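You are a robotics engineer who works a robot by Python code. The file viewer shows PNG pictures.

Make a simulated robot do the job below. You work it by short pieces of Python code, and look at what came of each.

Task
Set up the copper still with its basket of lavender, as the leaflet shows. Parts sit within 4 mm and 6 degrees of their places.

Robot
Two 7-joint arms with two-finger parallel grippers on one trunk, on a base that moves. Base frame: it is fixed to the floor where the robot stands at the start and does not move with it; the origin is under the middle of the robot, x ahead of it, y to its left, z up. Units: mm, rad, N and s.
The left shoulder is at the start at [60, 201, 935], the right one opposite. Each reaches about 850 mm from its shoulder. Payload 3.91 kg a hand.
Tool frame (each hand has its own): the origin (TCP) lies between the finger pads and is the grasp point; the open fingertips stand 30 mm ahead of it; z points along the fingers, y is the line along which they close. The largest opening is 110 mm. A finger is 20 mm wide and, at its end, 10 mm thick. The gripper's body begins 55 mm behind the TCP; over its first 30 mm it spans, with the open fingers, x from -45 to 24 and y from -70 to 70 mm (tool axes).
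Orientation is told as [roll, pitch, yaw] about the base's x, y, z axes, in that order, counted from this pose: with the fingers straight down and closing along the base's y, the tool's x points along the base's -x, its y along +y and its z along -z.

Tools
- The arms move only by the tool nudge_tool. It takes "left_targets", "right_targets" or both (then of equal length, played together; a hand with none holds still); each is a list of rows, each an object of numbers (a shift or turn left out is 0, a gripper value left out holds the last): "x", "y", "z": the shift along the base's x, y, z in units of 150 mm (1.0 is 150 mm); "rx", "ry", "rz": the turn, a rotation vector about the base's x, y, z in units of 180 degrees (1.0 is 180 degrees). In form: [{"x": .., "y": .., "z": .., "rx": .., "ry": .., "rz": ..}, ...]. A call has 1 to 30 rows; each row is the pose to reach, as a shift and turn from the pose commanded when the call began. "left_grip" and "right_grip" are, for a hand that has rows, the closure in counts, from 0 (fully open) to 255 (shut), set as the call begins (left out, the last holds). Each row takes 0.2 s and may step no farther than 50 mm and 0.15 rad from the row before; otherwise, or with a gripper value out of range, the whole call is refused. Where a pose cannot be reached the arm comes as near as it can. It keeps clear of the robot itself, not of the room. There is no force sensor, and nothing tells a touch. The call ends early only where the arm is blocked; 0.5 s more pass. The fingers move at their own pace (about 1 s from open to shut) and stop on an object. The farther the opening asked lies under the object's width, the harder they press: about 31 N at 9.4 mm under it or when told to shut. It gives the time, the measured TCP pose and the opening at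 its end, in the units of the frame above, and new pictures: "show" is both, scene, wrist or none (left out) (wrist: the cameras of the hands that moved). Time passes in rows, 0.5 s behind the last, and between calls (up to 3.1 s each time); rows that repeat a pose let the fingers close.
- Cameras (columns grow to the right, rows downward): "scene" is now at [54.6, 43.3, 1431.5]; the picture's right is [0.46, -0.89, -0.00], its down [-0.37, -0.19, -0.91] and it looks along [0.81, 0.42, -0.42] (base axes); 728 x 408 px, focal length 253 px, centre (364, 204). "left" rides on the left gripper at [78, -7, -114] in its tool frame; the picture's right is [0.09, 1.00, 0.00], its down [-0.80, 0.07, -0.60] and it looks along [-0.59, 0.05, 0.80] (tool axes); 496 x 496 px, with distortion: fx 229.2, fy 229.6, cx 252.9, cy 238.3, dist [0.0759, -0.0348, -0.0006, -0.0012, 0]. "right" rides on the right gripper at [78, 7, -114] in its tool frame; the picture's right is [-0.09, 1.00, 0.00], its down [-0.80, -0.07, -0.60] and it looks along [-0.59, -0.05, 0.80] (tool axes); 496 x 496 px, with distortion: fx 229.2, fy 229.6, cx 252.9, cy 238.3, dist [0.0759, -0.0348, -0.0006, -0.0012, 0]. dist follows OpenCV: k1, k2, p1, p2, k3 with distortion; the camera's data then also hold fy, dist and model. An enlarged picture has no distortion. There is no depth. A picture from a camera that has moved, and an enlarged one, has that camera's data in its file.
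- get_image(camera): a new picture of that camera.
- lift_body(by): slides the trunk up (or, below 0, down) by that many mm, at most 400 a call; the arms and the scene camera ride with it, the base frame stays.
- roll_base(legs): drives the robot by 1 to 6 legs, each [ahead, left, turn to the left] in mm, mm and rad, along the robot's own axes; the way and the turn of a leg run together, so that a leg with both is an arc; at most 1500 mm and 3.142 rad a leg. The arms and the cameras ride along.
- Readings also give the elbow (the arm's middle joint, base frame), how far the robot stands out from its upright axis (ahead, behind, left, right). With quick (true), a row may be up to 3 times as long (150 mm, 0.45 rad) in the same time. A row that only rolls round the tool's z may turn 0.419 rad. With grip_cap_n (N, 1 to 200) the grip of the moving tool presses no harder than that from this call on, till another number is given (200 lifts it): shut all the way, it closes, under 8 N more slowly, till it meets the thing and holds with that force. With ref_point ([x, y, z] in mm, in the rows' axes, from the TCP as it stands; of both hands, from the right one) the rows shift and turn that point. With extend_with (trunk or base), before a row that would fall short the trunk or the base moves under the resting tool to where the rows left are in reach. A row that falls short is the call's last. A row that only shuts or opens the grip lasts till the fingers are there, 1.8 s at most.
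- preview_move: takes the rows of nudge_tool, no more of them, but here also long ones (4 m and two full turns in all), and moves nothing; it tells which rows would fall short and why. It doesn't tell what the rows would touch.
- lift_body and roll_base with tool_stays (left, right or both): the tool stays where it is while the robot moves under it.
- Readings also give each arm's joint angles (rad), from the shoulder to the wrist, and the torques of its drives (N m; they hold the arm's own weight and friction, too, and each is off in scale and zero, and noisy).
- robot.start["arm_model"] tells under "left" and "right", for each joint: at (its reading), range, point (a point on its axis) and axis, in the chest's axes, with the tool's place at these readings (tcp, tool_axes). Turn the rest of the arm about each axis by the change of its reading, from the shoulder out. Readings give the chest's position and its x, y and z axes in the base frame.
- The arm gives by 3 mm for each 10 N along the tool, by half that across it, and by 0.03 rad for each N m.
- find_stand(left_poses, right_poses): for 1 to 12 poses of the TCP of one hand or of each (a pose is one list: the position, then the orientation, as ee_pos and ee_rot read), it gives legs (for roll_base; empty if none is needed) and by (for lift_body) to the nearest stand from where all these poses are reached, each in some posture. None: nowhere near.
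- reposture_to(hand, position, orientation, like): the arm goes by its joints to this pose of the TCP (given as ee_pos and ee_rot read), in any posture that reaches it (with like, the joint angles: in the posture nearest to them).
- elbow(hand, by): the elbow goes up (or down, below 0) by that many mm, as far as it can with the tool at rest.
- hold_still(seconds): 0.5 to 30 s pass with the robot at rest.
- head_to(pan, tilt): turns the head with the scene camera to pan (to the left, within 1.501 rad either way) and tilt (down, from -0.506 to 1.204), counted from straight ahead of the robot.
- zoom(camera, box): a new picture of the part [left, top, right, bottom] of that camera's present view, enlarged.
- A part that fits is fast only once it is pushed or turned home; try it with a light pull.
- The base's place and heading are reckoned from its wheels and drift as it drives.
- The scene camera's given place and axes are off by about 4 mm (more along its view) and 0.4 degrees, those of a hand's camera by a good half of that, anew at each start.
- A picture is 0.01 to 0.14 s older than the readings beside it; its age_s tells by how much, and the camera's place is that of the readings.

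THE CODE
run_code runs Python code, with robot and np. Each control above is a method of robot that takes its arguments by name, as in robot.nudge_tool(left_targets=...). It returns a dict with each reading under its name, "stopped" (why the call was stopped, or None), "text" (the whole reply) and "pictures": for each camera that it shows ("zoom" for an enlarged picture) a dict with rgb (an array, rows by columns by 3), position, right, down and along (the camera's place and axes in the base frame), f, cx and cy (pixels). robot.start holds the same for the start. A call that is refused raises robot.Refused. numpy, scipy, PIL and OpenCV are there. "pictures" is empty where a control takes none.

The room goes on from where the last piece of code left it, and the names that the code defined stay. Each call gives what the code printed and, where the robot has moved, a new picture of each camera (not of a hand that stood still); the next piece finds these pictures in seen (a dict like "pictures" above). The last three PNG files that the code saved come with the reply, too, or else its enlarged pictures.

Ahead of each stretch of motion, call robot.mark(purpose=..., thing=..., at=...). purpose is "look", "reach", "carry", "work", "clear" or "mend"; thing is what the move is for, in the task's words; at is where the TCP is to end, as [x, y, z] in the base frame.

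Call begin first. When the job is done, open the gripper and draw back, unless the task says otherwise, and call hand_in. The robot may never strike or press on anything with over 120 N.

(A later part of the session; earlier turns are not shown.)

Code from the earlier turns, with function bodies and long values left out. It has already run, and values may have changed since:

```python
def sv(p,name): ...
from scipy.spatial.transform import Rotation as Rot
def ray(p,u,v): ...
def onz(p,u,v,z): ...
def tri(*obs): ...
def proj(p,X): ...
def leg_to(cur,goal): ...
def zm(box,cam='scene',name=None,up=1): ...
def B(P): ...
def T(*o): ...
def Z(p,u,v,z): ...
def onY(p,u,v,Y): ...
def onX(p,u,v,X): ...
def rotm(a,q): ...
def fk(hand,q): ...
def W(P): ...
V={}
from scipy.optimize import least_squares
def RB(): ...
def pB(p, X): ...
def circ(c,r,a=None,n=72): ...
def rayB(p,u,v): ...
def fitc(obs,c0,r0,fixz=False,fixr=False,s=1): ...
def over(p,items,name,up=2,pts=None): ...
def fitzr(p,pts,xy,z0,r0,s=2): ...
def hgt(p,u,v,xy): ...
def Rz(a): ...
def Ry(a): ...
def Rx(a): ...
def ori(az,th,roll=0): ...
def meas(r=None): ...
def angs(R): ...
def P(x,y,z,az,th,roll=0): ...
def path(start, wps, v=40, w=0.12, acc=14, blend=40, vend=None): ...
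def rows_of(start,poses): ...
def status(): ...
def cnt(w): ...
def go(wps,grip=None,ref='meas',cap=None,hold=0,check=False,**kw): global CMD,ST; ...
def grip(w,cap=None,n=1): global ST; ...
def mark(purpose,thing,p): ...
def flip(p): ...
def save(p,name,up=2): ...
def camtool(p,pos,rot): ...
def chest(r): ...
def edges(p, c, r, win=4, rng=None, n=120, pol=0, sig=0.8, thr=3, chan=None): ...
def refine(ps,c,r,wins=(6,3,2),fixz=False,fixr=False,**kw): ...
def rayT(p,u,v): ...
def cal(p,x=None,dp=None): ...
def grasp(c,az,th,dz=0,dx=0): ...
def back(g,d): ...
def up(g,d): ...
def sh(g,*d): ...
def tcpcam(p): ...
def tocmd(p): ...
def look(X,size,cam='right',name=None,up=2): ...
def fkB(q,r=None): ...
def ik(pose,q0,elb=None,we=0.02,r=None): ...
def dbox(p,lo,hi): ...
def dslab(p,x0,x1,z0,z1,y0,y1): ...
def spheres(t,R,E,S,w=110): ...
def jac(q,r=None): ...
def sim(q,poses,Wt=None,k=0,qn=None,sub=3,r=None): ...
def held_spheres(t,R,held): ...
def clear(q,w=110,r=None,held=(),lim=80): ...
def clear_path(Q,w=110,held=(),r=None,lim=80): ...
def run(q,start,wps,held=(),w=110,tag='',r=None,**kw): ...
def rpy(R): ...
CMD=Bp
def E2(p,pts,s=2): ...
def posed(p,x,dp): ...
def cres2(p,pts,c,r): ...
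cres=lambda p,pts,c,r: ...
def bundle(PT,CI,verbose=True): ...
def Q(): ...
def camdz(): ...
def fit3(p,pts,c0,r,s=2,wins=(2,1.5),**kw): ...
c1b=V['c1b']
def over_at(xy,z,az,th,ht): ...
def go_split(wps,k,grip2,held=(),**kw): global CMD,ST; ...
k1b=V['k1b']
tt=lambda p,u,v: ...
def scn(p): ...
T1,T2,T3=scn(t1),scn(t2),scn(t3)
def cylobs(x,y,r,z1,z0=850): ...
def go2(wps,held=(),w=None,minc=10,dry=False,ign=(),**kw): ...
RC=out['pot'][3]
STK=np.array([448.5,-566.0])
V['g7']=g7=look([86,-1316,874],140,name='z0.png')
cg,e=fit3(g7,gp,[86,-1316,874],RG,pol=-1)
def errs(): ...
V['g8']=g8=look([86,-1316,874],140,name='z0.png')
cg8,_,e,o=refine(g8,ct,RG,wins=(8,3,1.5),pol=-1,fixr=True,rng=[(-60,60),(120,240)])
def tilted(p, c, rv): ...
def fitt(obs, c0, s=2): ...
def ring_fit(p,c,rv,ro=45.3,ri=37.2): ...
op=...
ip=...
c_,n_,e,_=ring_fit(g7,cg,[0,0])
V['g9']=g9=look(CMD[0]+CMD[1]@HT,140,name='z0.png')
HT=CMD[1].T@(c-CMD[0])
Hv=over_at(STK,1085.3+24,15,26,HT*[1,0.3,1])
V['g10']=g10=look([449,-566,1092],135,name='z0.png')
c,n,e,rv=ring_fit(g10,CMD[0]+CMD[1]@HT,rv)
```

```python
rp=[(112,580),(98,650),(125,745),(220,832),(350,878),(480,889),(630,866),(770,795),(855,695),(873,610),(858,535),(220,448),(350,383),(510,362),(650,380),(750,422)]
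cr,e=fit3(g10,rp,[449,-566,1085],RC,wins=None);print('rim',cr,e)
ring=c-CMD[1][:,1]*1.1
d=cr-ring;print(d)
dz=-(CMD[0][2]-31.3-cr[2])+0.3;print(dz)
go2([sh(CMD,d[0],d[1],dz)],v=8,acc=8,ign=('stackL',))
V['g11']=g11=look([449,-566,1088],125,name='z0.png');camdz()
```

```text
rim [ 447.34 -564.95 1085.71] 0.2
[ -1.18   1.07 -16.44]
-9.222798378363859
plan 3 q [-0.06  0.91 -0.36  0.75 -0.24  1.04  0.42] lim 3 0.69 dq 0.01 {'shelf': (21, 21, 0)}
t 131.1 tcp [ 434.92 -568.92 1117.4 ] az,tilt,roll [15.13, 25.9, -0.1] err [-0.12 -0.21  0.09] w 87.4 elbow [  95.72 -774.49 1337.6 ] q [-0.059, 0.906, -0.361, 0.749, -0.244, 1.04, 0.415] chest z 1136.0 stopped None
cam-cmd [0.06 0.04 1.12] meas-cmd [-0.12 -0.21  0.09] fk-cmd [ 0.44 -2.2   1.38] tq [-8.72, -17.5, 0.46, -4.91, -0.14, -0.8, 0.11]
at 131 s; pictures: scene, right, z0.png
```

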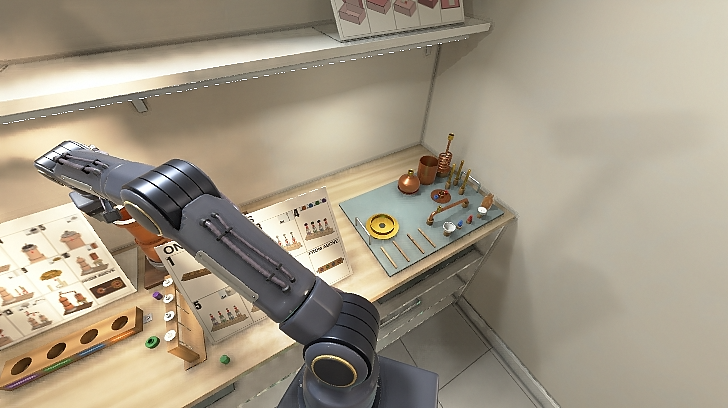

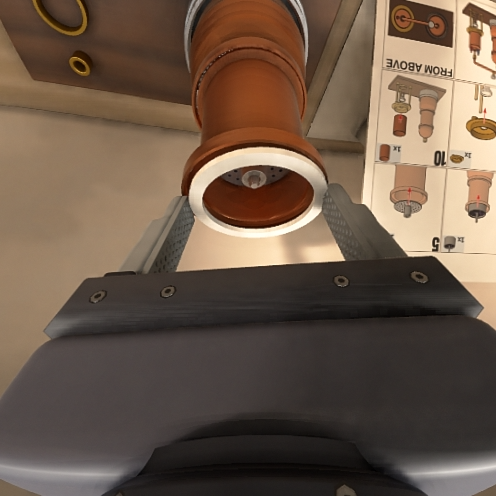

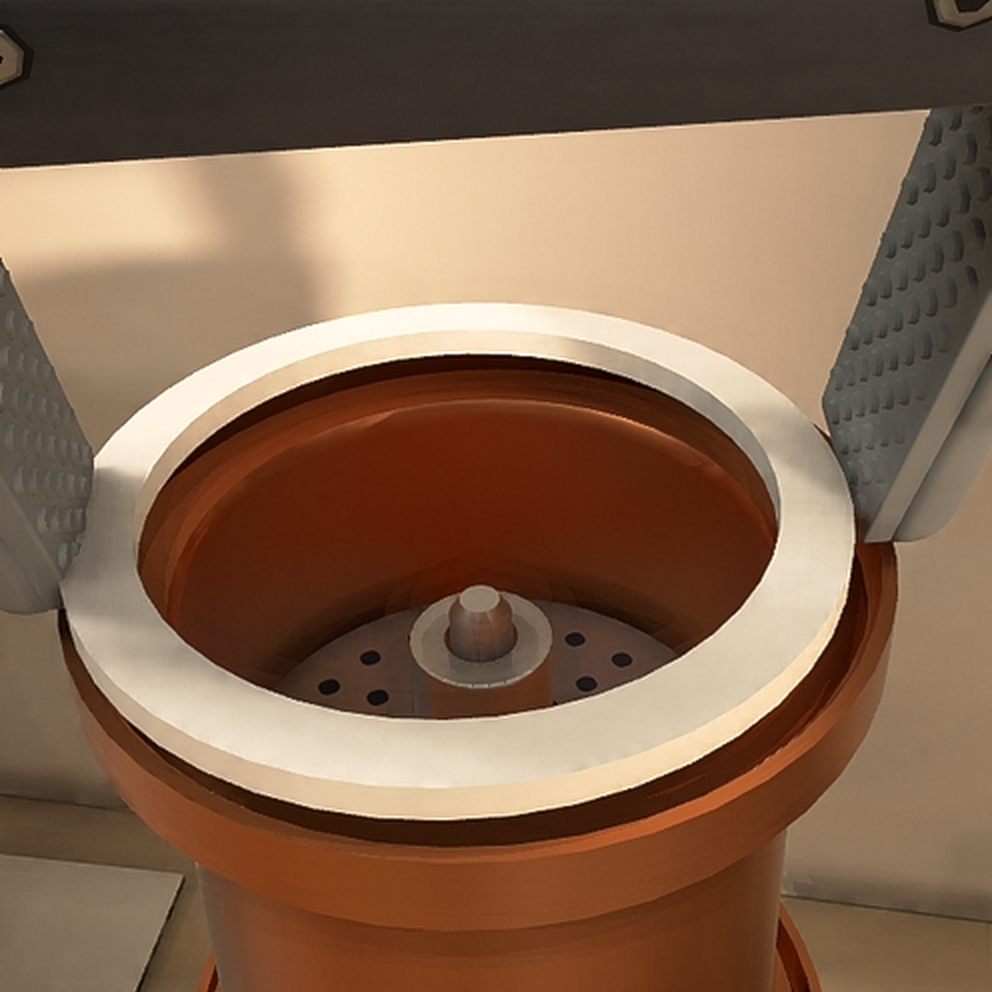

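```python
c,n,e,rv=ring_fit(g11,CMD[0]+CMD[1]@HT,rv);print(c,e)
rp=[(58,625),(75,690),(125,755),(210,815),(330,853),(460,863),(610,843),(750,785),(850,700),(890,625),(897,570)]
cr,e=fit3(g11,rp,[449,-566,1085],RC,wins=None);print('rim',cr,e)
print('stem',Z(g11,240,299,cr[2]-12),'hub',fit3(g11,[(410,640),(435,600),(520,598),(552,632),(525,675),(480,686),(430,672)],[448,-566,1068],8.95,wins=None))
print('far seat',fitc([E2(g11,[(170,600),(230,490),(340,422),(480,399),(620,416),(720,470)])],np.array([448,-566,cr[2]-6]),37.3,fixz=True,fixr=True))
```

```text
[ 446.95 -563.98 1092.96] 0.05
rim [ 448.09 -565.64 1086.46] 0.16
stem [ 448.53 -565.84 1074.46] hub (array([ 448.25, -565.76, 1068.67]), 0.12)
far seat (array([ 448.4 , -565.89, 1080.46]), 37.3, 0.21365717160734393)
at 131 s; pictures: none, as the robot has not moved
```

```python
go2([sh(CMD,0.8,-0.9,-0.5)],v=5,acc=5,ign=('stackL',))
V['g12']=g12=look([449,-566,1088],125,name='z0.png');camdz()
c,n,e,rv=ring_fit(g12,CMD[0]+CMD[1]@HT,rv);print(c,e)
hb,_,e,o=refine(g12,np.array([448.25,-565.76,1068.67]),8.95,wins=(8,3,2),fixr=True,fixz=True);print('hub',hb,e)
hb0,_,e,o=refine(g11,np.array([448.25,-565.76,1068.67]),8.95,wins=(8,3,2),fixr=True,fixz=True);print('hub before',hb0,e)
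```

```text
plan 1 q [-0.06  0.91 -0.36  0.75 -0.24  1.04  0.42] lim 3 0.71 dq 0.0 {'shelf': (28, 21, 0)}
t 131.7 tcp [ 435.41 -570.08 1115.7 ] az,tilt,roll [15.13, 25.9, -0.1] err [-0.43 -0.47 -1.11] w 87.4 elbow [  95.39 -773.97 1338.5 ] q [-0.054, 0.911, -0.36, 0.74, -0.241, 1.044, 0.41] chest z 1136.0 stopped None
cam-cmd [ 0.71 -0.2   0.36] meas-cmd [-0.43 -0.47 -1.11] fk-cmd [ 1.23 -1.88  0.87] tq [-7.86, -17.26, 0.47, -4.99, -0.05, -0.76, -0.02]
[ 447.81 -564.83 1092.41] 0.04
hub [ 446.9  -566.11 1068.67] 0.11417611004626392
hub before [ 448.13 -565.7  1068.67] 0.14211567685310905
at 132 s; pictures: scene, z0.png
```

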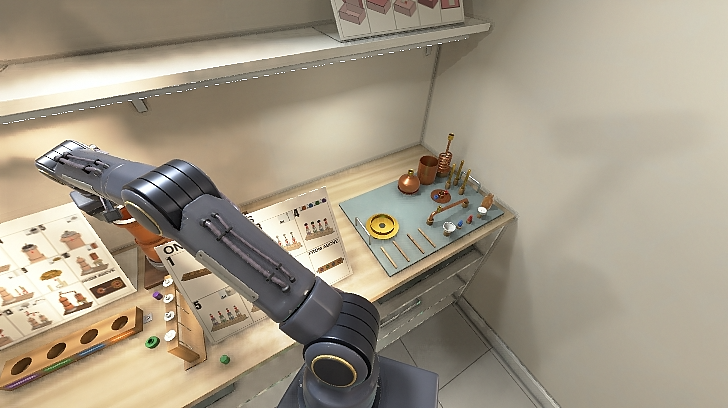

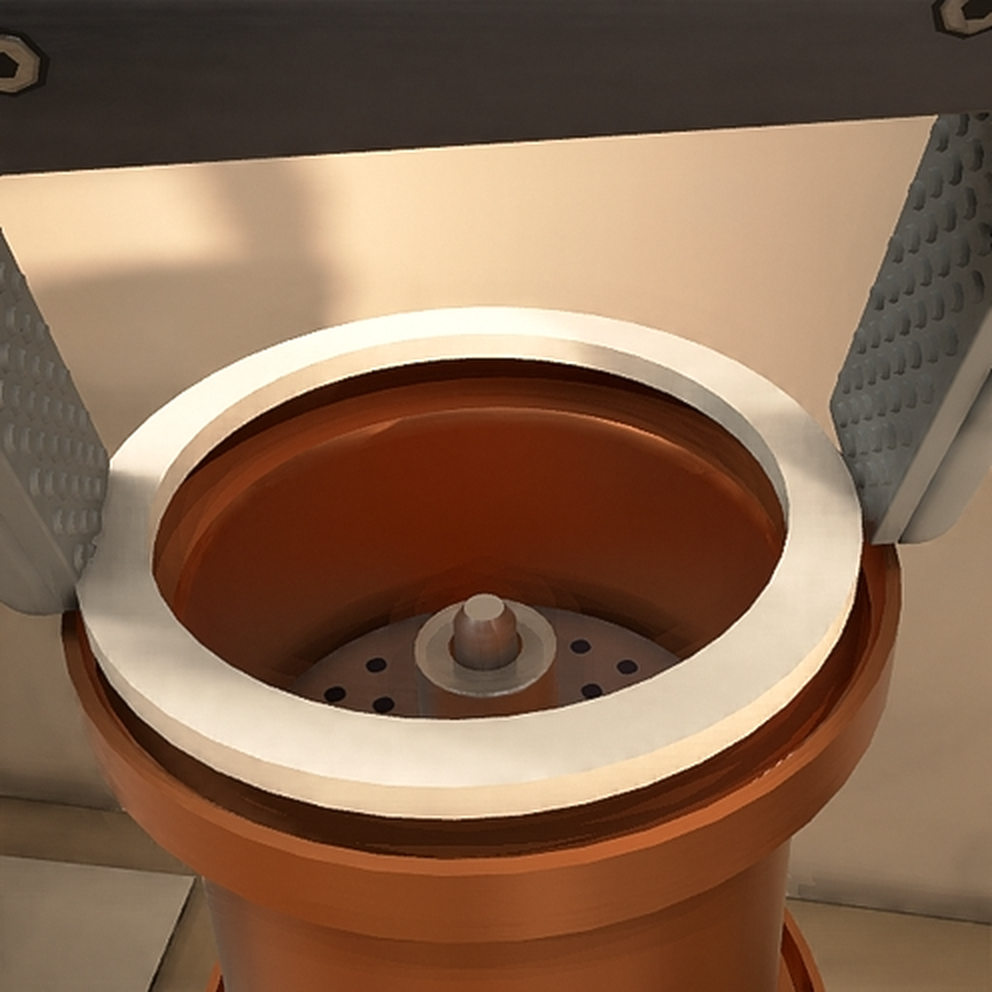

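```python
rp=[(62,630),(80,697),(130,762),(215,823),(335,862),(465,872),(615,852),(755,793),(855,707),(895,630),(902,575)]
cr,e=fit3(g12,rp,[449,-566,1085],RC,wins=None);d=c-cr;print('rim',cr,e,'offset',d)
if np.linalg.norm(d[:2]-0.4*CMD[1][:2,1])<1.2:
    mark('clear','second gasket',CMD)
    grip(100)
    V['g13']=g13=look([449,-566,1085],125,name='z0.png')
```

```text
rim [ 447.44 -566.12 1086.34] 0.14 offset [0.37 1.29 6.07]
t 132.4 tcp [ 437.35 -569.71 1116.5 ] az,tilt,roll [15.13, 25.78, -0.1] err [ 1.51 -0.09 -0.31] w 99.6 elbow [  95.12 -774.88 1337.9 ] q [-0.054, 0.908, -0.358, 0.742, -0.241, 1.044, 0.41] chest z 1136.0 stopped None
at 132 s; pictures: scene, right, z0.png
```

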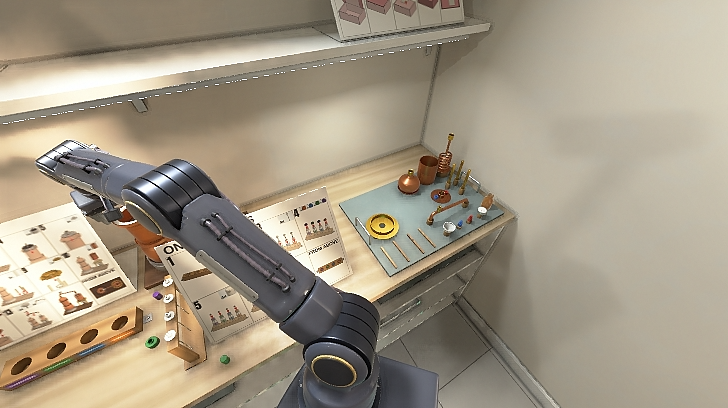

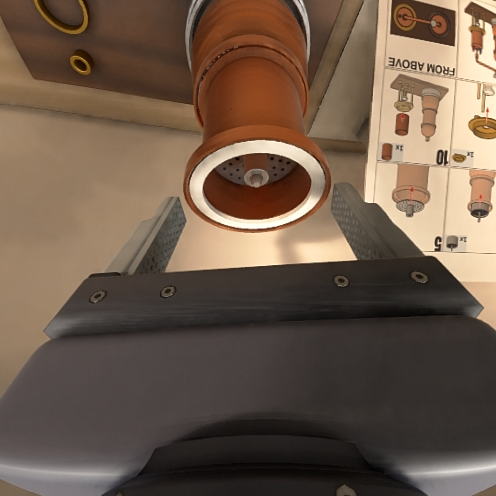

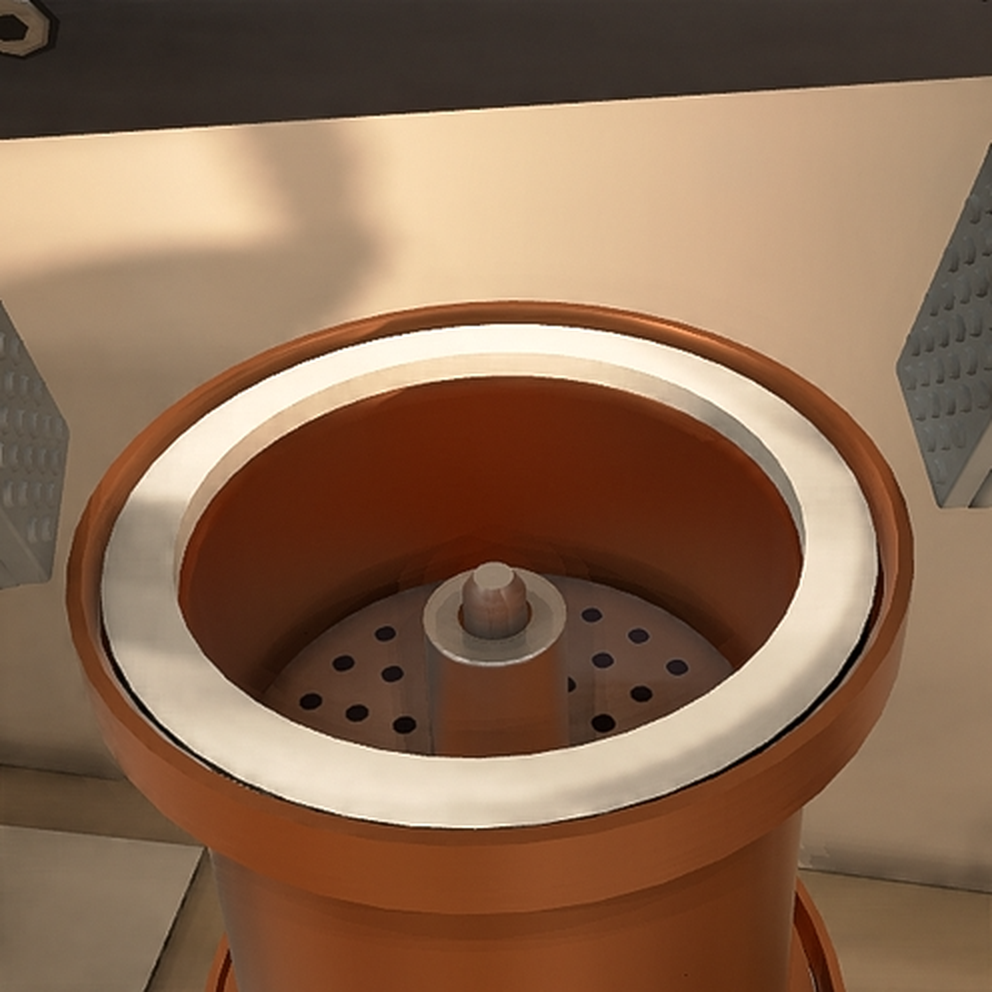

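```python
q=tilted(g13,np.array([447.7,-565.6,1084.]),[0,0]);c=np.array([447.7,-565.6,1084.]);rv=[0,0]
c,n,e,rv=ring_fit(g13,c,rv);print('gasket 2',c,np.degrees(n[:2]),e)
for az in(-15,-30,-75):
    G=grasp([330.5,-1443,948],az,45,22,3)
    wps=[sh(CMD,-4,0,18),P(432,-700,1130,8,30),P(452,-920,1115,-10,34),P(430,-1170,1090,-25,38),P(340,-1340,1040,az*.8-5,45),back(G,48)]
    q1=run(Q(),CMD,wps,tag=str(az),blend=[10,50,60,70,50],v=48,w=45)
    q2=run(q1,wps[-1],[G],w=45)
    q3=run(q2,G,[up(G,110),P(430,-1200,1130,-30,45),P(445,-920,1170,-12,45),P(430,-720,1195,3,45),P(434,-569,1195,10,45)],w=22,blend=60,v=44)
```

```text
gasket 2 [ 447.86 -565.12 1083.62] [-0.02  0.03] 0.05
-15 23 q [ 2.1   0.72  0.51  1.13  0.63  0.53 -1.33] E [  -26. -1190.  1308.] err 0.0 lim 0 0.15 dq 0.3 {'shelf': (13, 21, 1), 'stackL': (6, 47, 0), 'onion': (26, 45, 13), 'dome': (30, 47, 20)}
 4 q [ 1.99  0.84  0.45  0.98  0.59  0.52 -1.27] E [   -1. -1201.  1269.] err 0.0 lim 0 0.16 dq 0.06 {'dome': (5, 51, 3), 'can': (23, 47, 3), 'pipe': (42, 45, 3)}
 26 q [-0.24  0.75 -0.46  0.99 -0.55  0.77  0.75] E [  50. -787. 1387.] err 0.0 lim 0 0.26 dq 0.29 {'dome': (-6, 51, 0), 'can': (34, 47, 0), 'onion': (39, 45, 10), 'shelf': (30, 21, 24)}
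-30 23 q [ 2.05  0.64  0.49  1.29  0.51  0.24 -0.98] E [  -16. -1171.  1329.] err 0.0 lim 0 0.2 dq 0.24 {'shelf': (13, 21, 1), 'stackL': (5, 47, 0), 'onion': (27, 45, 13), 'dome': (31, 47, 21)}
 4 q [ 1.93  0.77  0.4   1.11  0.48  0.26 -0.93] E [   12. -1184.  1289.] err 0.0 lim 0 0.22 dq 0.07 {'dome': (5, 51, 3), 'can': (28, 47, 3)}
 26 q [-0.23  0.75 -0.44  0.99 -0.57  0.77  0.76] E [  52. -789. 1387.] err 0.0 lim 0 0.33 dq 0.21 {'dome': (-6, 51, 0), 'can': (36, 47, 0), 'onion': (39, 45, 10), 'shelf': (30, 21, 24)}
-75 24 q [ 0.98  0.78 -0.9   1.21  0.17  0.34  0.66] E [  149. -1017.  1294.] err 0.0 lim 3 0.71 dq 0.16 {'shelf': (13, 21, 1), 'stackL': (5, 47, 0), 'onion': (28, 45, 13), 'dome': (32, 51, 23)}
 4 q [ 1.11  0.89 -0.83  1.05  0.2   0.36  0.65] E [  156. -1048.  1255.] err 0.0 lim 3 1.02 dq 0.06 {'dome': (5, 51, 2)}
 27 q [-0.32  0.79 -0.65  0.99 -0.35  0.74  0.66] E [  37. -769. 1386.] err 0.0 lim 3 0.95 dq 0.16 {'dome': (-6, 51, 0), 'onion': (38, 45, 11), 'shelf': (30, 21, 25)}
at 132 s; pictures: none, as the robot has not moved
```

```python
G=grasp([330.5,-1443,948],-72,45,22,3)
mark('reach','copper dome',G)
go2([sh(CMD,-7,-2,16),P(426,-700,1130,8,30),P(452,-920,1115,-10,34),P(430,-1170,1090,-25,38),P(340,-1340,1040,-63,45),back(G,50)],blend=[8,50,60,70,50],v=48,ign=('stackL',),minc=8)
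V['d1']=d1=look([331,-1443,915],150,name='z0.png');camdz()
V['d1b']=look([270,-1590,940],300,name='z1.png')
```

```text
plan 23 q [ 1.    0.74 -0.85  1.25  0.17  0.29  0.58] lim 3 0.72 dq 0.16 {'shelf': (16, 21, 1), 'stackL': (13, 51, 3), 'onion': (28, 45, 13)}
t 138.2 tcp [  315.11 -1397.22  1001.6 ] az,tilt,roll [-72.13, 44.92, -0.16] err [-0.31 -0.62  0.57] w 99.6 elbow [  138.33 -1018.56  1303.3 ] q [0.997, 0.738, -0.853, 1.251, 0.175, 0.297, 0.578] chest z 1135.1 stopped None
cam-cmd [-0.68 -0.56  1.28] meas-cmd [-0.31 -0.62  0.57] fk-cmd [-1.39 -1.92  0.95] tq [-2.41, -16.51, -2.97, -3.8, -0.05, -0.85, 0.12]
at 138 s; pictures: scene, right, z0.png, z1.png
```

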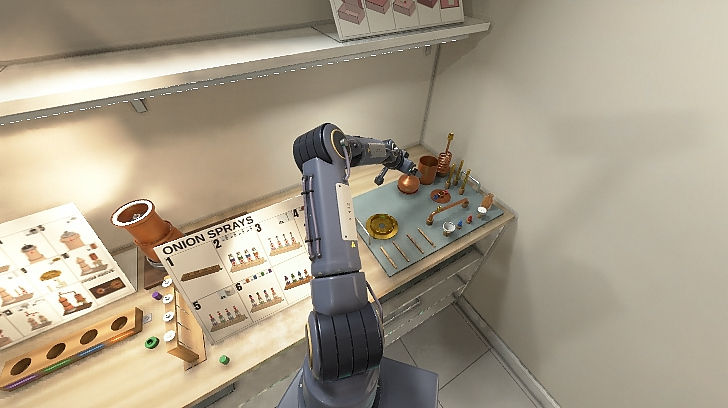

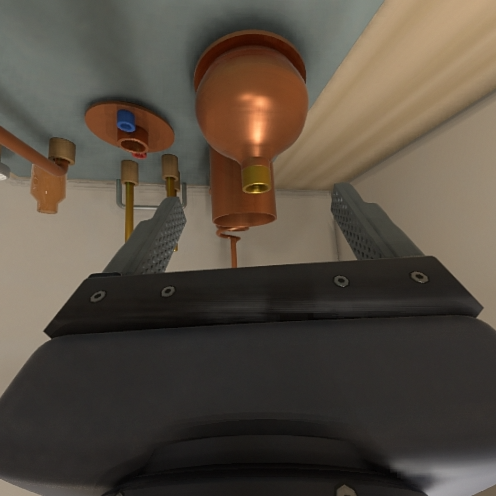

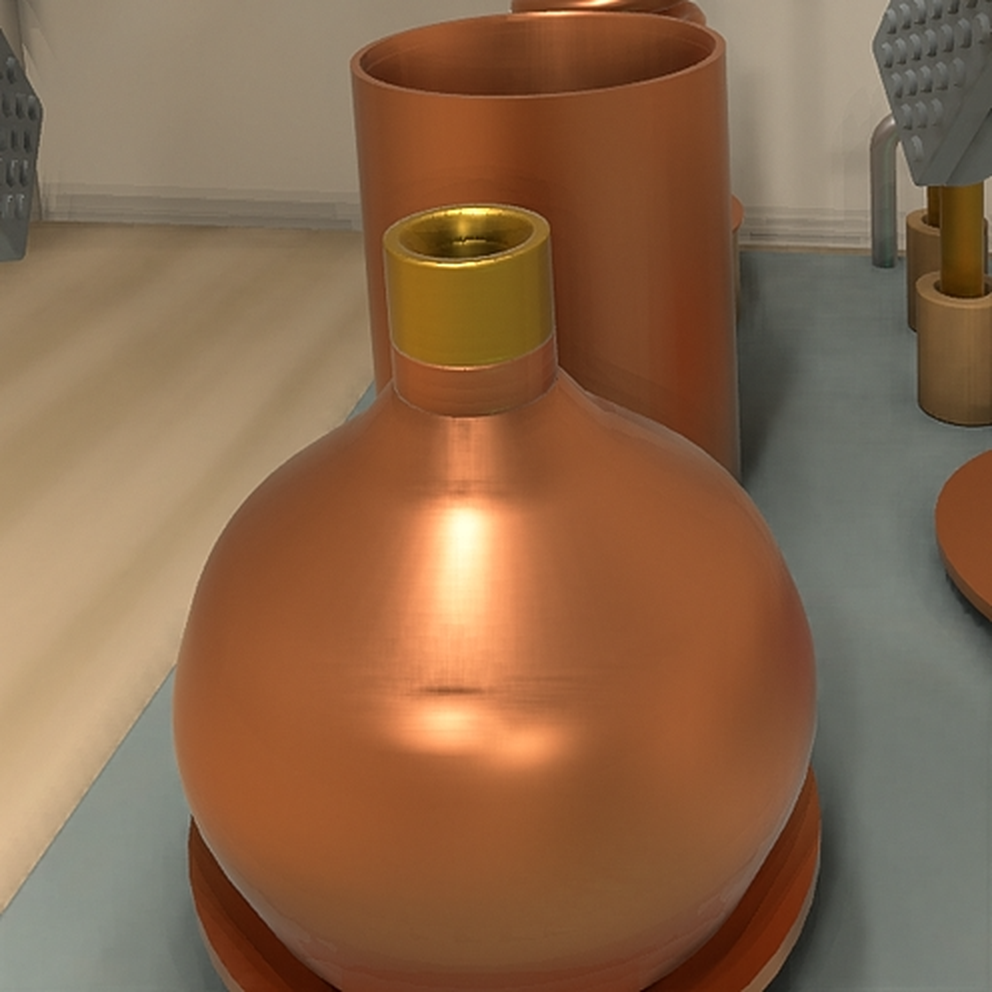

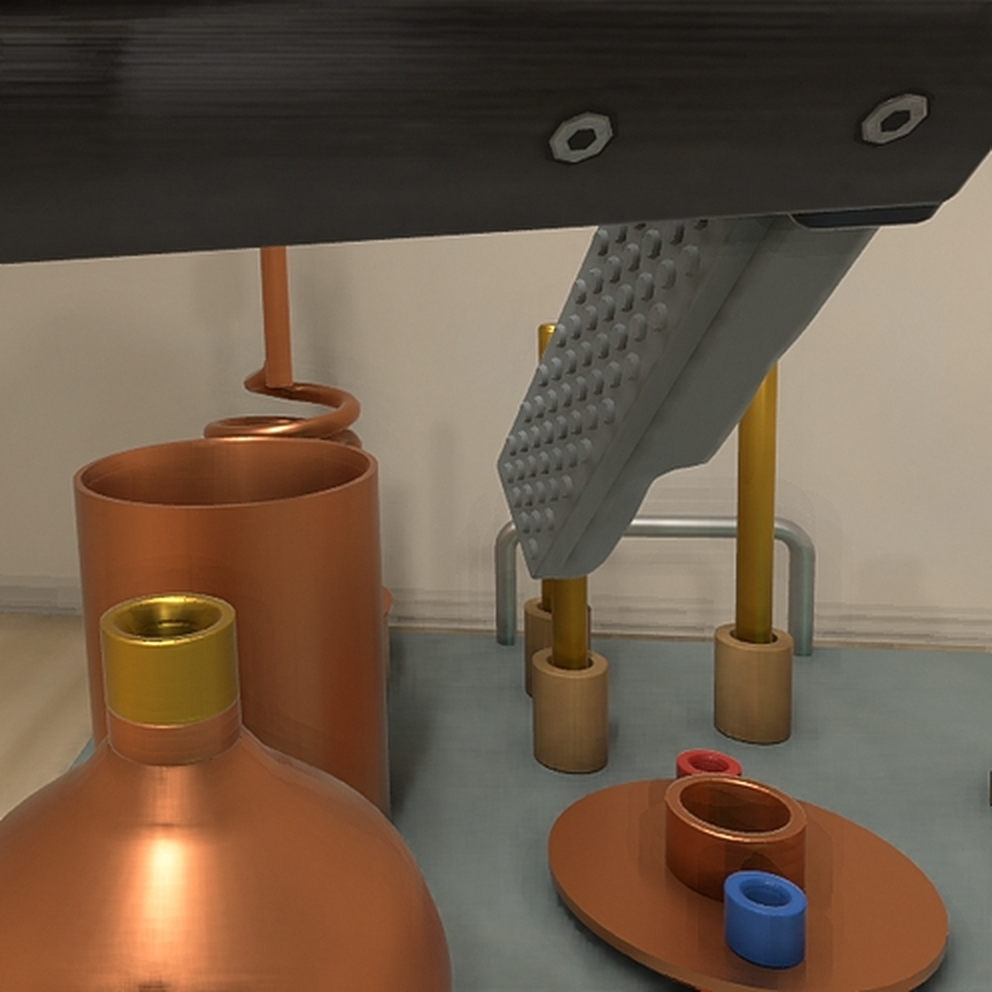

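```python
V['d1c']=d1c=look([331,-1443,880],150,name='z0.png')
print('socket by scene+hand',T((T1,977/2,131/2),(d1,467/2,232/2)))
print('flange k1b/c1b',fitc([E2(k1b,[(246,465),(262,500),(310,527),(380,537),(450,528),(495,505),(508,480)]),E2(tocmd(c1b),[(245,530),(275,605),(350,660),(440,678),(520,660),(558,605)])],[331,-1443,874],44.8))
print('can top',fitc([E2(d1,[(351,62),(400,32),(500,14),(620,12),(700,27),(726,50),(680,80),(540,98),(420,92),(365,78)]),E2(k1b,[(502,193),(540,178),(620,174),(700,181),(738,198),(700,212),(620,216),(540,208)])],[341,-1545,964],40))
```

```text
socket by scene+hand (array([  330.48, -1440.9 ,   959.79]), [0.2, 0.2])
flange k1b/c1b (array([  328.71, -1441.16,   874.35]), np.float64(45.1726186304691), 0.22217031968893347)
can top (array([  343.19, -1546.93,   960.39]), np.float64(40.05158209418452), 0.308233392627793)
at 138 s; pictures: z0.png
```

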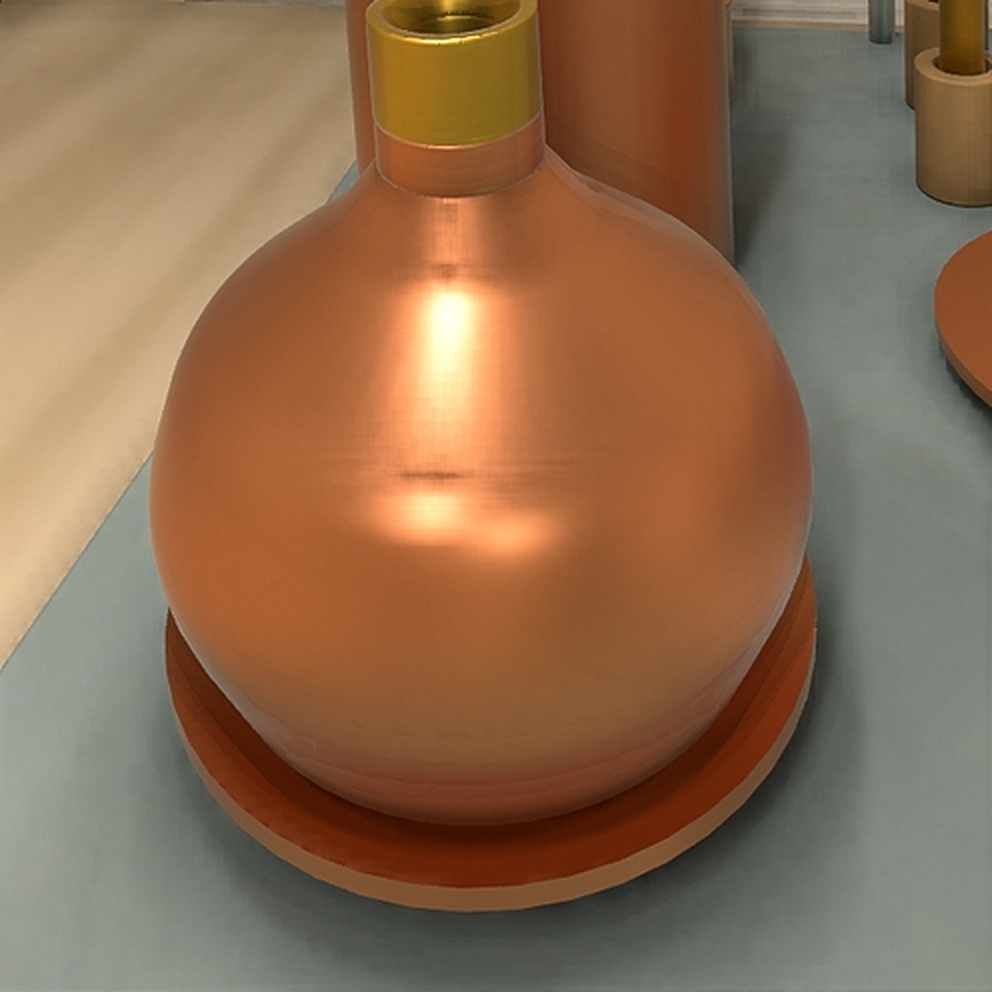

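```python
RF=44.7
fp=[(170,610),(166,660),(190,745),(260,822),(370,872),(490,887),(610,862),(720,800),(795,705),(817,620),(806,555)]
cf,e=fit3(d1c,fp,[329,-1441,875],RF,wins=None);top=hgt(d1,467/2,232/2,cf);print(cf,e,top)
print('under edge',fitzr(d1c,[(260,843),(370,894),(490,911),(610,888),(720,826)],cf,872,44.7))
print('socket',fitzr(d1,[(383,240),(410,213),(470,203),(530,209),(550,225),(520,254),(460,265),(405,258)],cf,top[2],10),'hole',fitzr(d1,[(397,239),(465,207),(538,226),(465,258)],cf,top[2],8),'neck bottom',hgt(d1c,460/2,197/2,cf+10.3*np.array([-.31,.95,0])))
G=grasp([cf[0],cf[1],top[2]-7.5],-72,45,22,3)
go2([G],v=20,grip=45,ign=('dome',))
grip(0,cap=35)
V['d2']=d2=look([330,-1441,910],160,name='z0.png');camdz()
```

```text
[  329.17 -1436.96   877.95] 0.12 [  329.16 -1436.96   961.17]
under edge (array([875.41,  45.08]), np.float64(0.19709555607908483))
socket (array([961.25,  11.46]), np.float64(0.18364941518330619)) hole (array([961.32,   9.62]), np.float64(0.09019600939941025)) neck bottom [  326.8  -1426.92   939.84]
plan 4 q [ 1.11  0.84 -0.79  1.11  0.2   0.31  0.57] lim 3 1.08 dq 0.05 {'dome': (36, 51, 1)}
t 139.5 tcp [  324.05 -1423.49   971.2 ] az,tilt,roll [-72.17, 44.92, -0.2] err [-0.98  0.69 -0.15] w 85.5 elbow [  146.88 -1047.56  1273.5 ] q [1.107, 0.841, -0.796, 1.107, 0.206, 0.319, 0.574] chest z 1135.1 stopped None
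t 140.8 tcp [  324.37 -1425.06   971.6 ] az,tilt,roll [-72.34, 45.21, -0.2] err [-0.65 -0.89  0.25] w 22.6 elbow [  148.86 -1045.42  1267.2 ] q [1.101, 0.843, -0.801, 1.112, 0.204, 0.312, 0.581] chest z 1135.1 stopped None
cam-cmd [-0.29  1.63  0.07] meas-cmd [-0.65 -0.89  0.25] fk-cmd [-0.88 -0.67  0.25] tq [-2.54, -17.61, -2.89, -3.5, -0.09, -0.9, 0.02]
at 141 s; pictures: scene, right, z0.png
```

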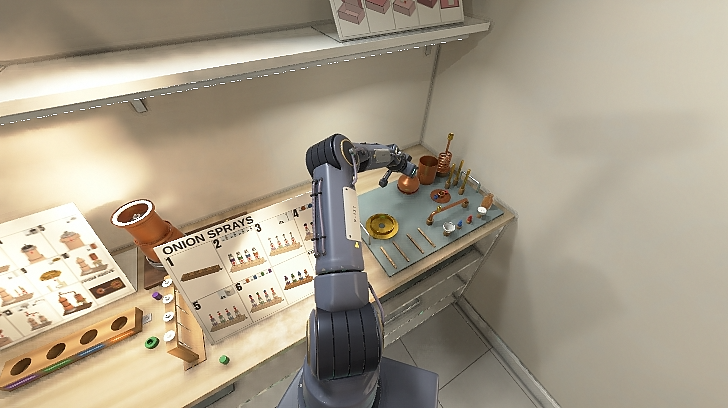

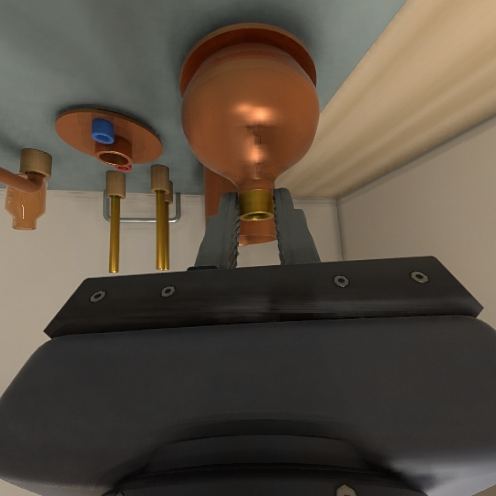

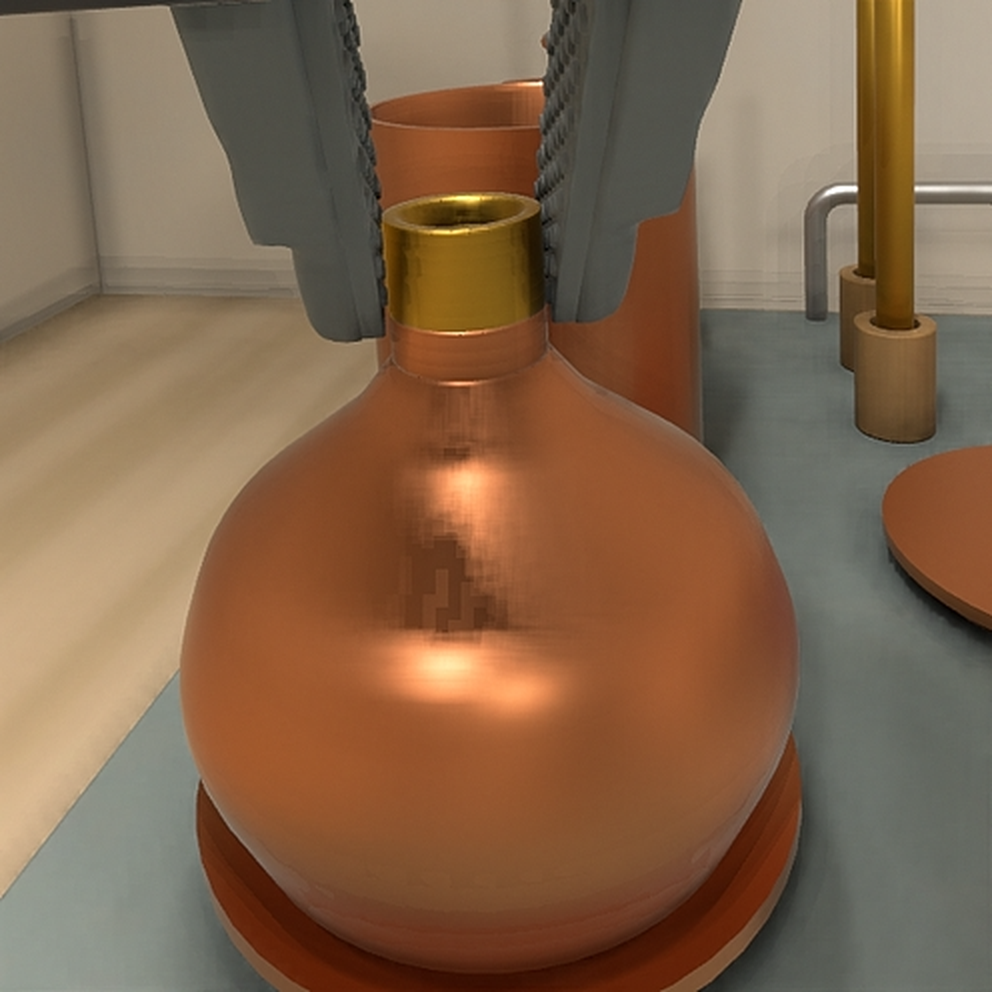

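```python
RF=45.25
V['d3']=d3=look([330,-1441,880],150,name='z2.png')
cf1,e=fit3(d1c,fp,cf,RF,wins=None);print(cf1,hgt(d1,467/2,232/2,cf1))
fo=np.array(cf1)
cf2,_,e,o=refine(d3,cf1-[0,0,2.7],RF,wins=(8,4,2),fixr=True,rng=[(-75,75)],pol=-1,chan=[1,0,-1]);print('under edge',cf2,e,hgt(d2,462/2,212/2,cf2))
over(d3,[circ(cf2,RF)],'z2.png',pts=o[0][1])
HT=CMD[1].T@(cf2-CMD[0]);print(HT)
STK=np.array([448.0,-565.5])
Hv=over_at(STK,1085.8+10+13,10,45,HT);print(Hv[0])
R45=ori(0,45);HD=[(*(R45.T@np.array([15,0,-68])),46)]
mark('carry','copper dome onto the column',sh(Hv,0,0,-25))
go2([up(CMD,110),P(425,-1200,1130,-32,45),P(445,-920,1170,-12,45),P(430,-720,1205,3,45),Hv,sh(Hv,0,0,-8)],HD,blend=[50,70,60,40,3],v=44,ign=('stackL','dome'),minc=5)
V['d4']=d4=look([448,-565,1105],150,name='z0.png');camdz()
```

```text
[  329.78 -1439.     876.12] [  329.77 -1439.     960.37]
under edge [  329.87 -1440.71   872.11] 0.12737462572483896 [  330.04 -1440.66   959.95]
Traceback (most recent call last):
  File "code94", line 7, in <module>
    over(d3,[circ(cf2,RF)],'z2.png',pts=o[0][1])
    ~~~~^^^^^^^^^^^^^^^^^^^^^^^^^^^^^^^^^^^^^^^^
  File "code15", line 26, in over
    im=cv2.resize(p['rgb'],None,fx=up,fy=up,interpolation=cv2.INTER_CUBIC)
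                                                          ^^^^^^^^^^^^^^^
AttributeError: 'numpy.ndarray' object has no attribute 'INTER_CUBIC'
at 141 s; pictures: z2.png
```

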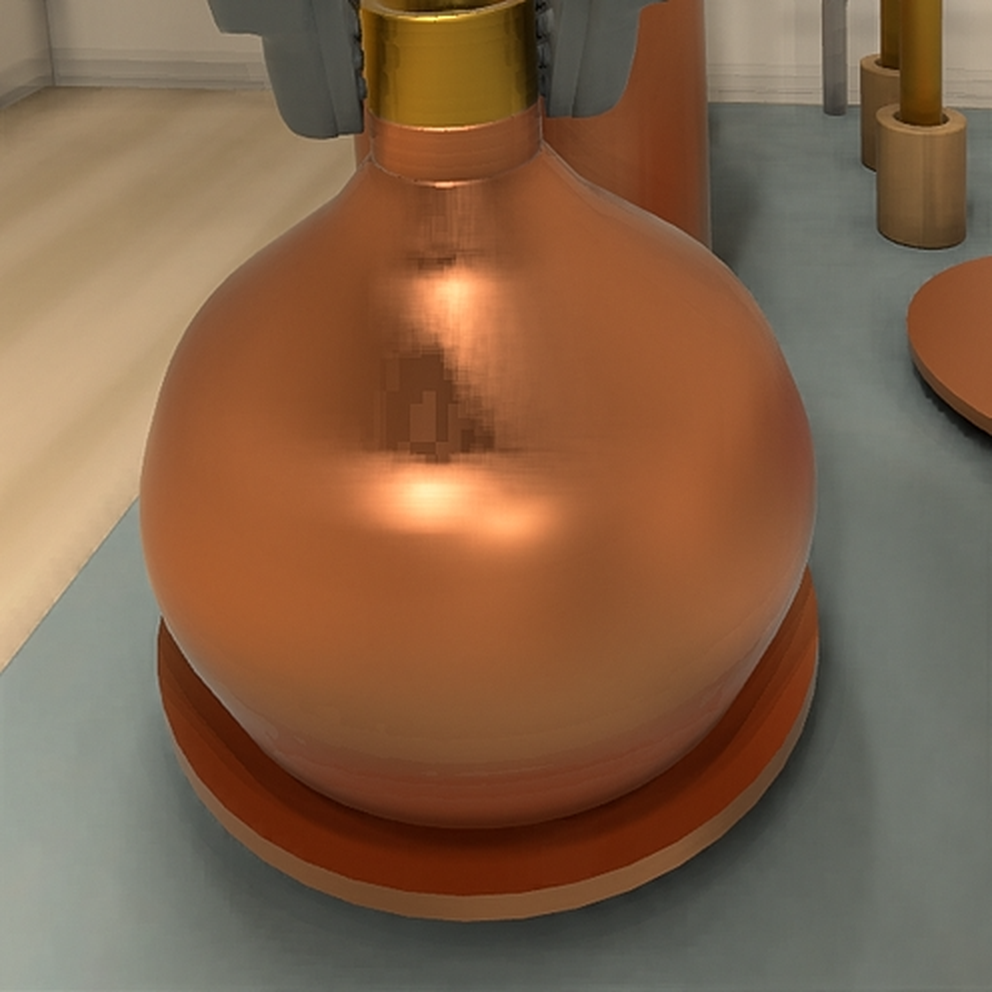

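```python
import cv2
HT=CMD[1].T@(cf2-CMD[0]);print(HT)
STK=np.array([448.0,-565.5])
Hv=over_at(STK,1085.8+9+12,10,45,HT);print(Hv[0])
R45=ori(0,45);HD=[(*(R45.T@np.array([15,0,-62])),46)]
mark('carry','copper dome onto the column',sh(Hv,0,0,-25))
go2([up(CMD,110),P(425,-1200,1130,-32,45),P(445,-920,1170,-12,45),P(430,-720,1206,3,45),Hv,sh(Hv,0,0,-8)],HD,blend=[50,70,60,40,3],v=44,ign=('stackL','dome'),minc=5)
V['d4']=d4=look([448,-565,1105],150,name='z0.png');camdz()
```

```text
[58.   -0.5  82.35]
[ 430.96 -568.   1206.04]
plan 26 q [-0.34  0.79 -0.68  0.98 -0.32  0.75  0.64] lim 3 0.93 dq 0.16 {'can': (21, 55, 0), 'dome': (10, 55, 3), 'onion': (36, 45, 10), 'shelf': (25, 21, 23), 'stackL': (11, 55, 22)}
t 147.0 tcp [ 431.15 -567.98 1198.3 ] az,tilt,roll [10.07, 44.75, 0.16] err [0.2  0.02 0.26] w 22.6 elbow [  33.81 -770.88 1387.8 ] q [-0.33, 0.777, -0.665, 0.99, -0.335, 0.742, 0.644] chest z 1133.6 stopped None
cam-cmd [ 0.43 -0.81  2.47] meas-cmd [0.2  0.02 0.26] fk-cmd [ 0.23 -1.65 -0.13] tq [-8.31, -15.64, -0.78, -5.33, -0.41, -1.39, 0.07]
at 147 s; pictures: scene, right, z0.png
```

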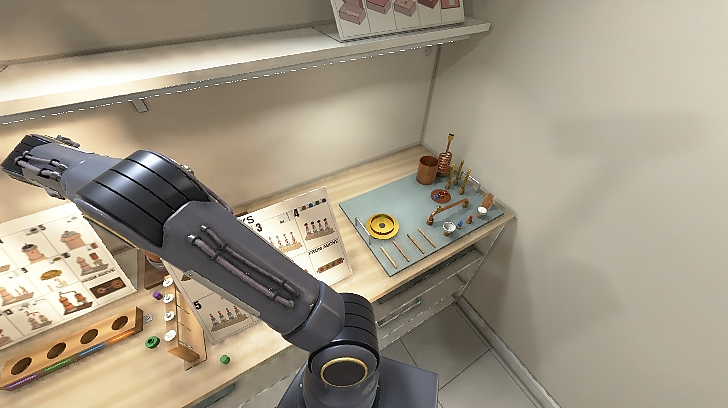

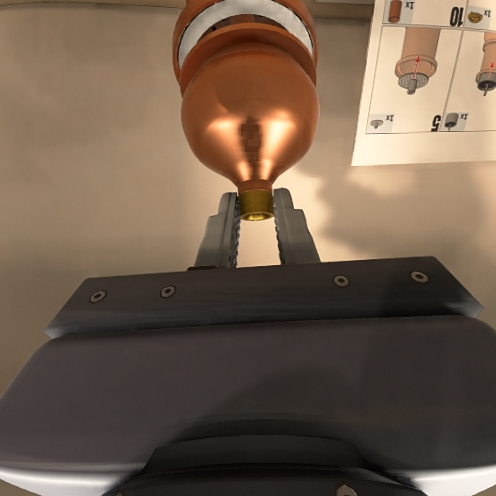

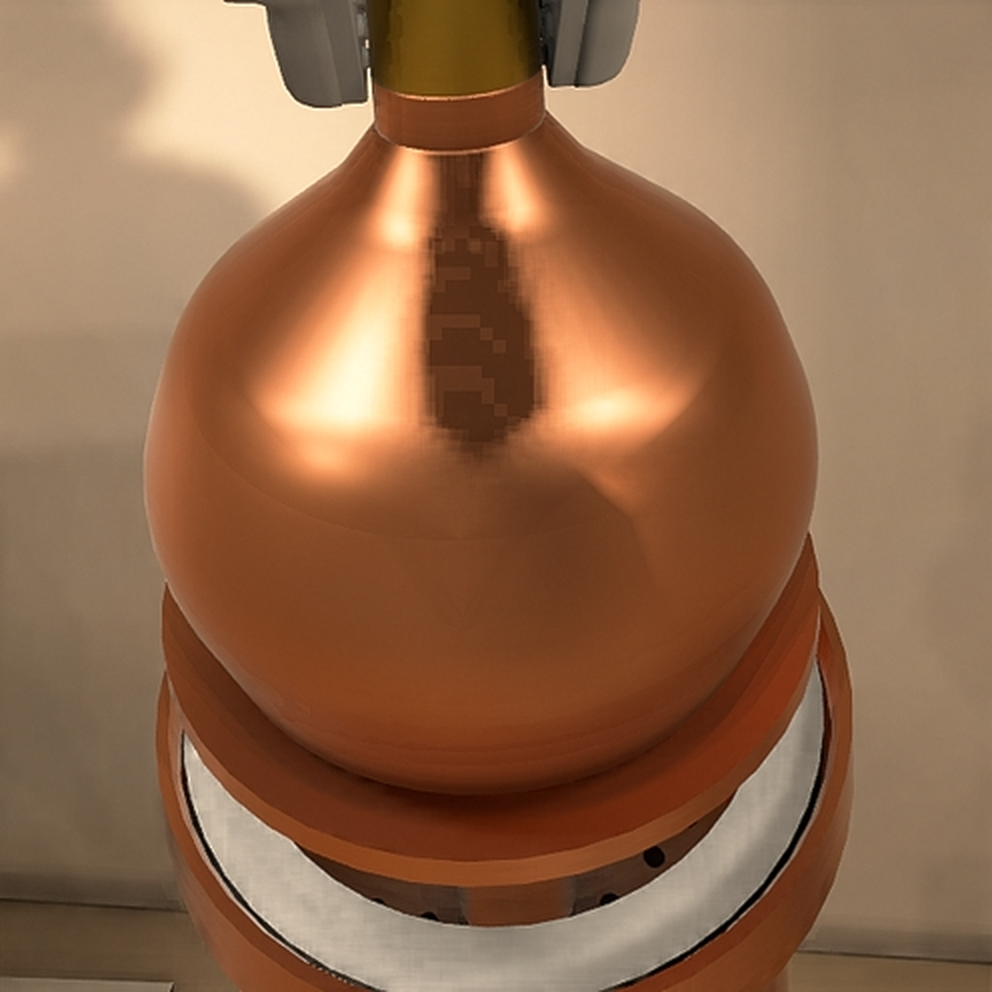

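```python
cf4,_,e,o=refine(d4,CMD[0]+CMD[1]@HT,RF,wins=(5,3,2),fixr=True,rng=[(-70,70)],pol=1,chan=[-.3,0,1]);print('under edge',cf4,e,CMD[1].T@(cf4-CMD[0]))
c0=np.array([447.9,-565.1,1083.6])
for w in(7,3,1.5):
    a=edges(d4,c0,37.2,win=w,pol=1,rng=[(-42,42)],chan=[0,0,1]);b=edges(d4,c0,45.3,win=w,pol=-1,rng=[(-80,-35),(35,80)],chan=[0,0,1])
    c0=least_squares(lambda c:np.r_[cres(d4,a,c,37.2),cres(d4,b,c,45.3)],c0,loss='soft_l1',f_scale=.2).x
print('gasket',c0);over(d4,[circ(cf4,RF),circ(c0,37.2),circ(c0,45.3)],'z1.png')
d=c0-cf4+[-.2,-.3,0];print(d)
if np.linalg.norm(d[:2])<2.5:
    go2([sh(CMD,d[0]*.7,d[1]*.7,-3),sh(CMD,d[0]*.7,d[1]*.7,d[2]-2)],v=7,acc=5,blend=2,ign=('stackL',))
    V['d5']=d5=look([448,-565,1100],150,name='z0.png');camdz()
```

```text
under edge [ 447.21 -565.03 1099.21] 0.20581222469622287 [58.2   0.1  81.56]
gasket [ 447.93 -565.58 1082.97]
[  0.52  -0.85 -16.23]
plan 4 q [-0.33  0.8  -0.68  1.03 -0.34  0.7   0.67] lim 3 0.95 dq 0.02 {'shelf': (31, 21, 0)}
t 148.1 tcp [ 433.54 -568.27 1180.3 ] az,tilt,roll [10.13, 45.38, 0.16] err [2.22 0.33 0.5 ] w 22.6 elbow [  32.06 -768.15 1386.6 ] q [-0.332, 0.791, -0.677, 1.035, -0.344, 0.684, 0.67] chest z 1133.6 stopped None
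cam-cmd [ 1.96 -0.55  2.21] meas-cmd [2.22 0.33 0.5 ] fk-cmd [ 0.64 -1.16 -0.4 ] tq [-8.33, -14.67, -0.52, -4.79, -0.18, -0.5, 0.07]
at 148 s; pictures: scene, right, z1.png, z0.png
```

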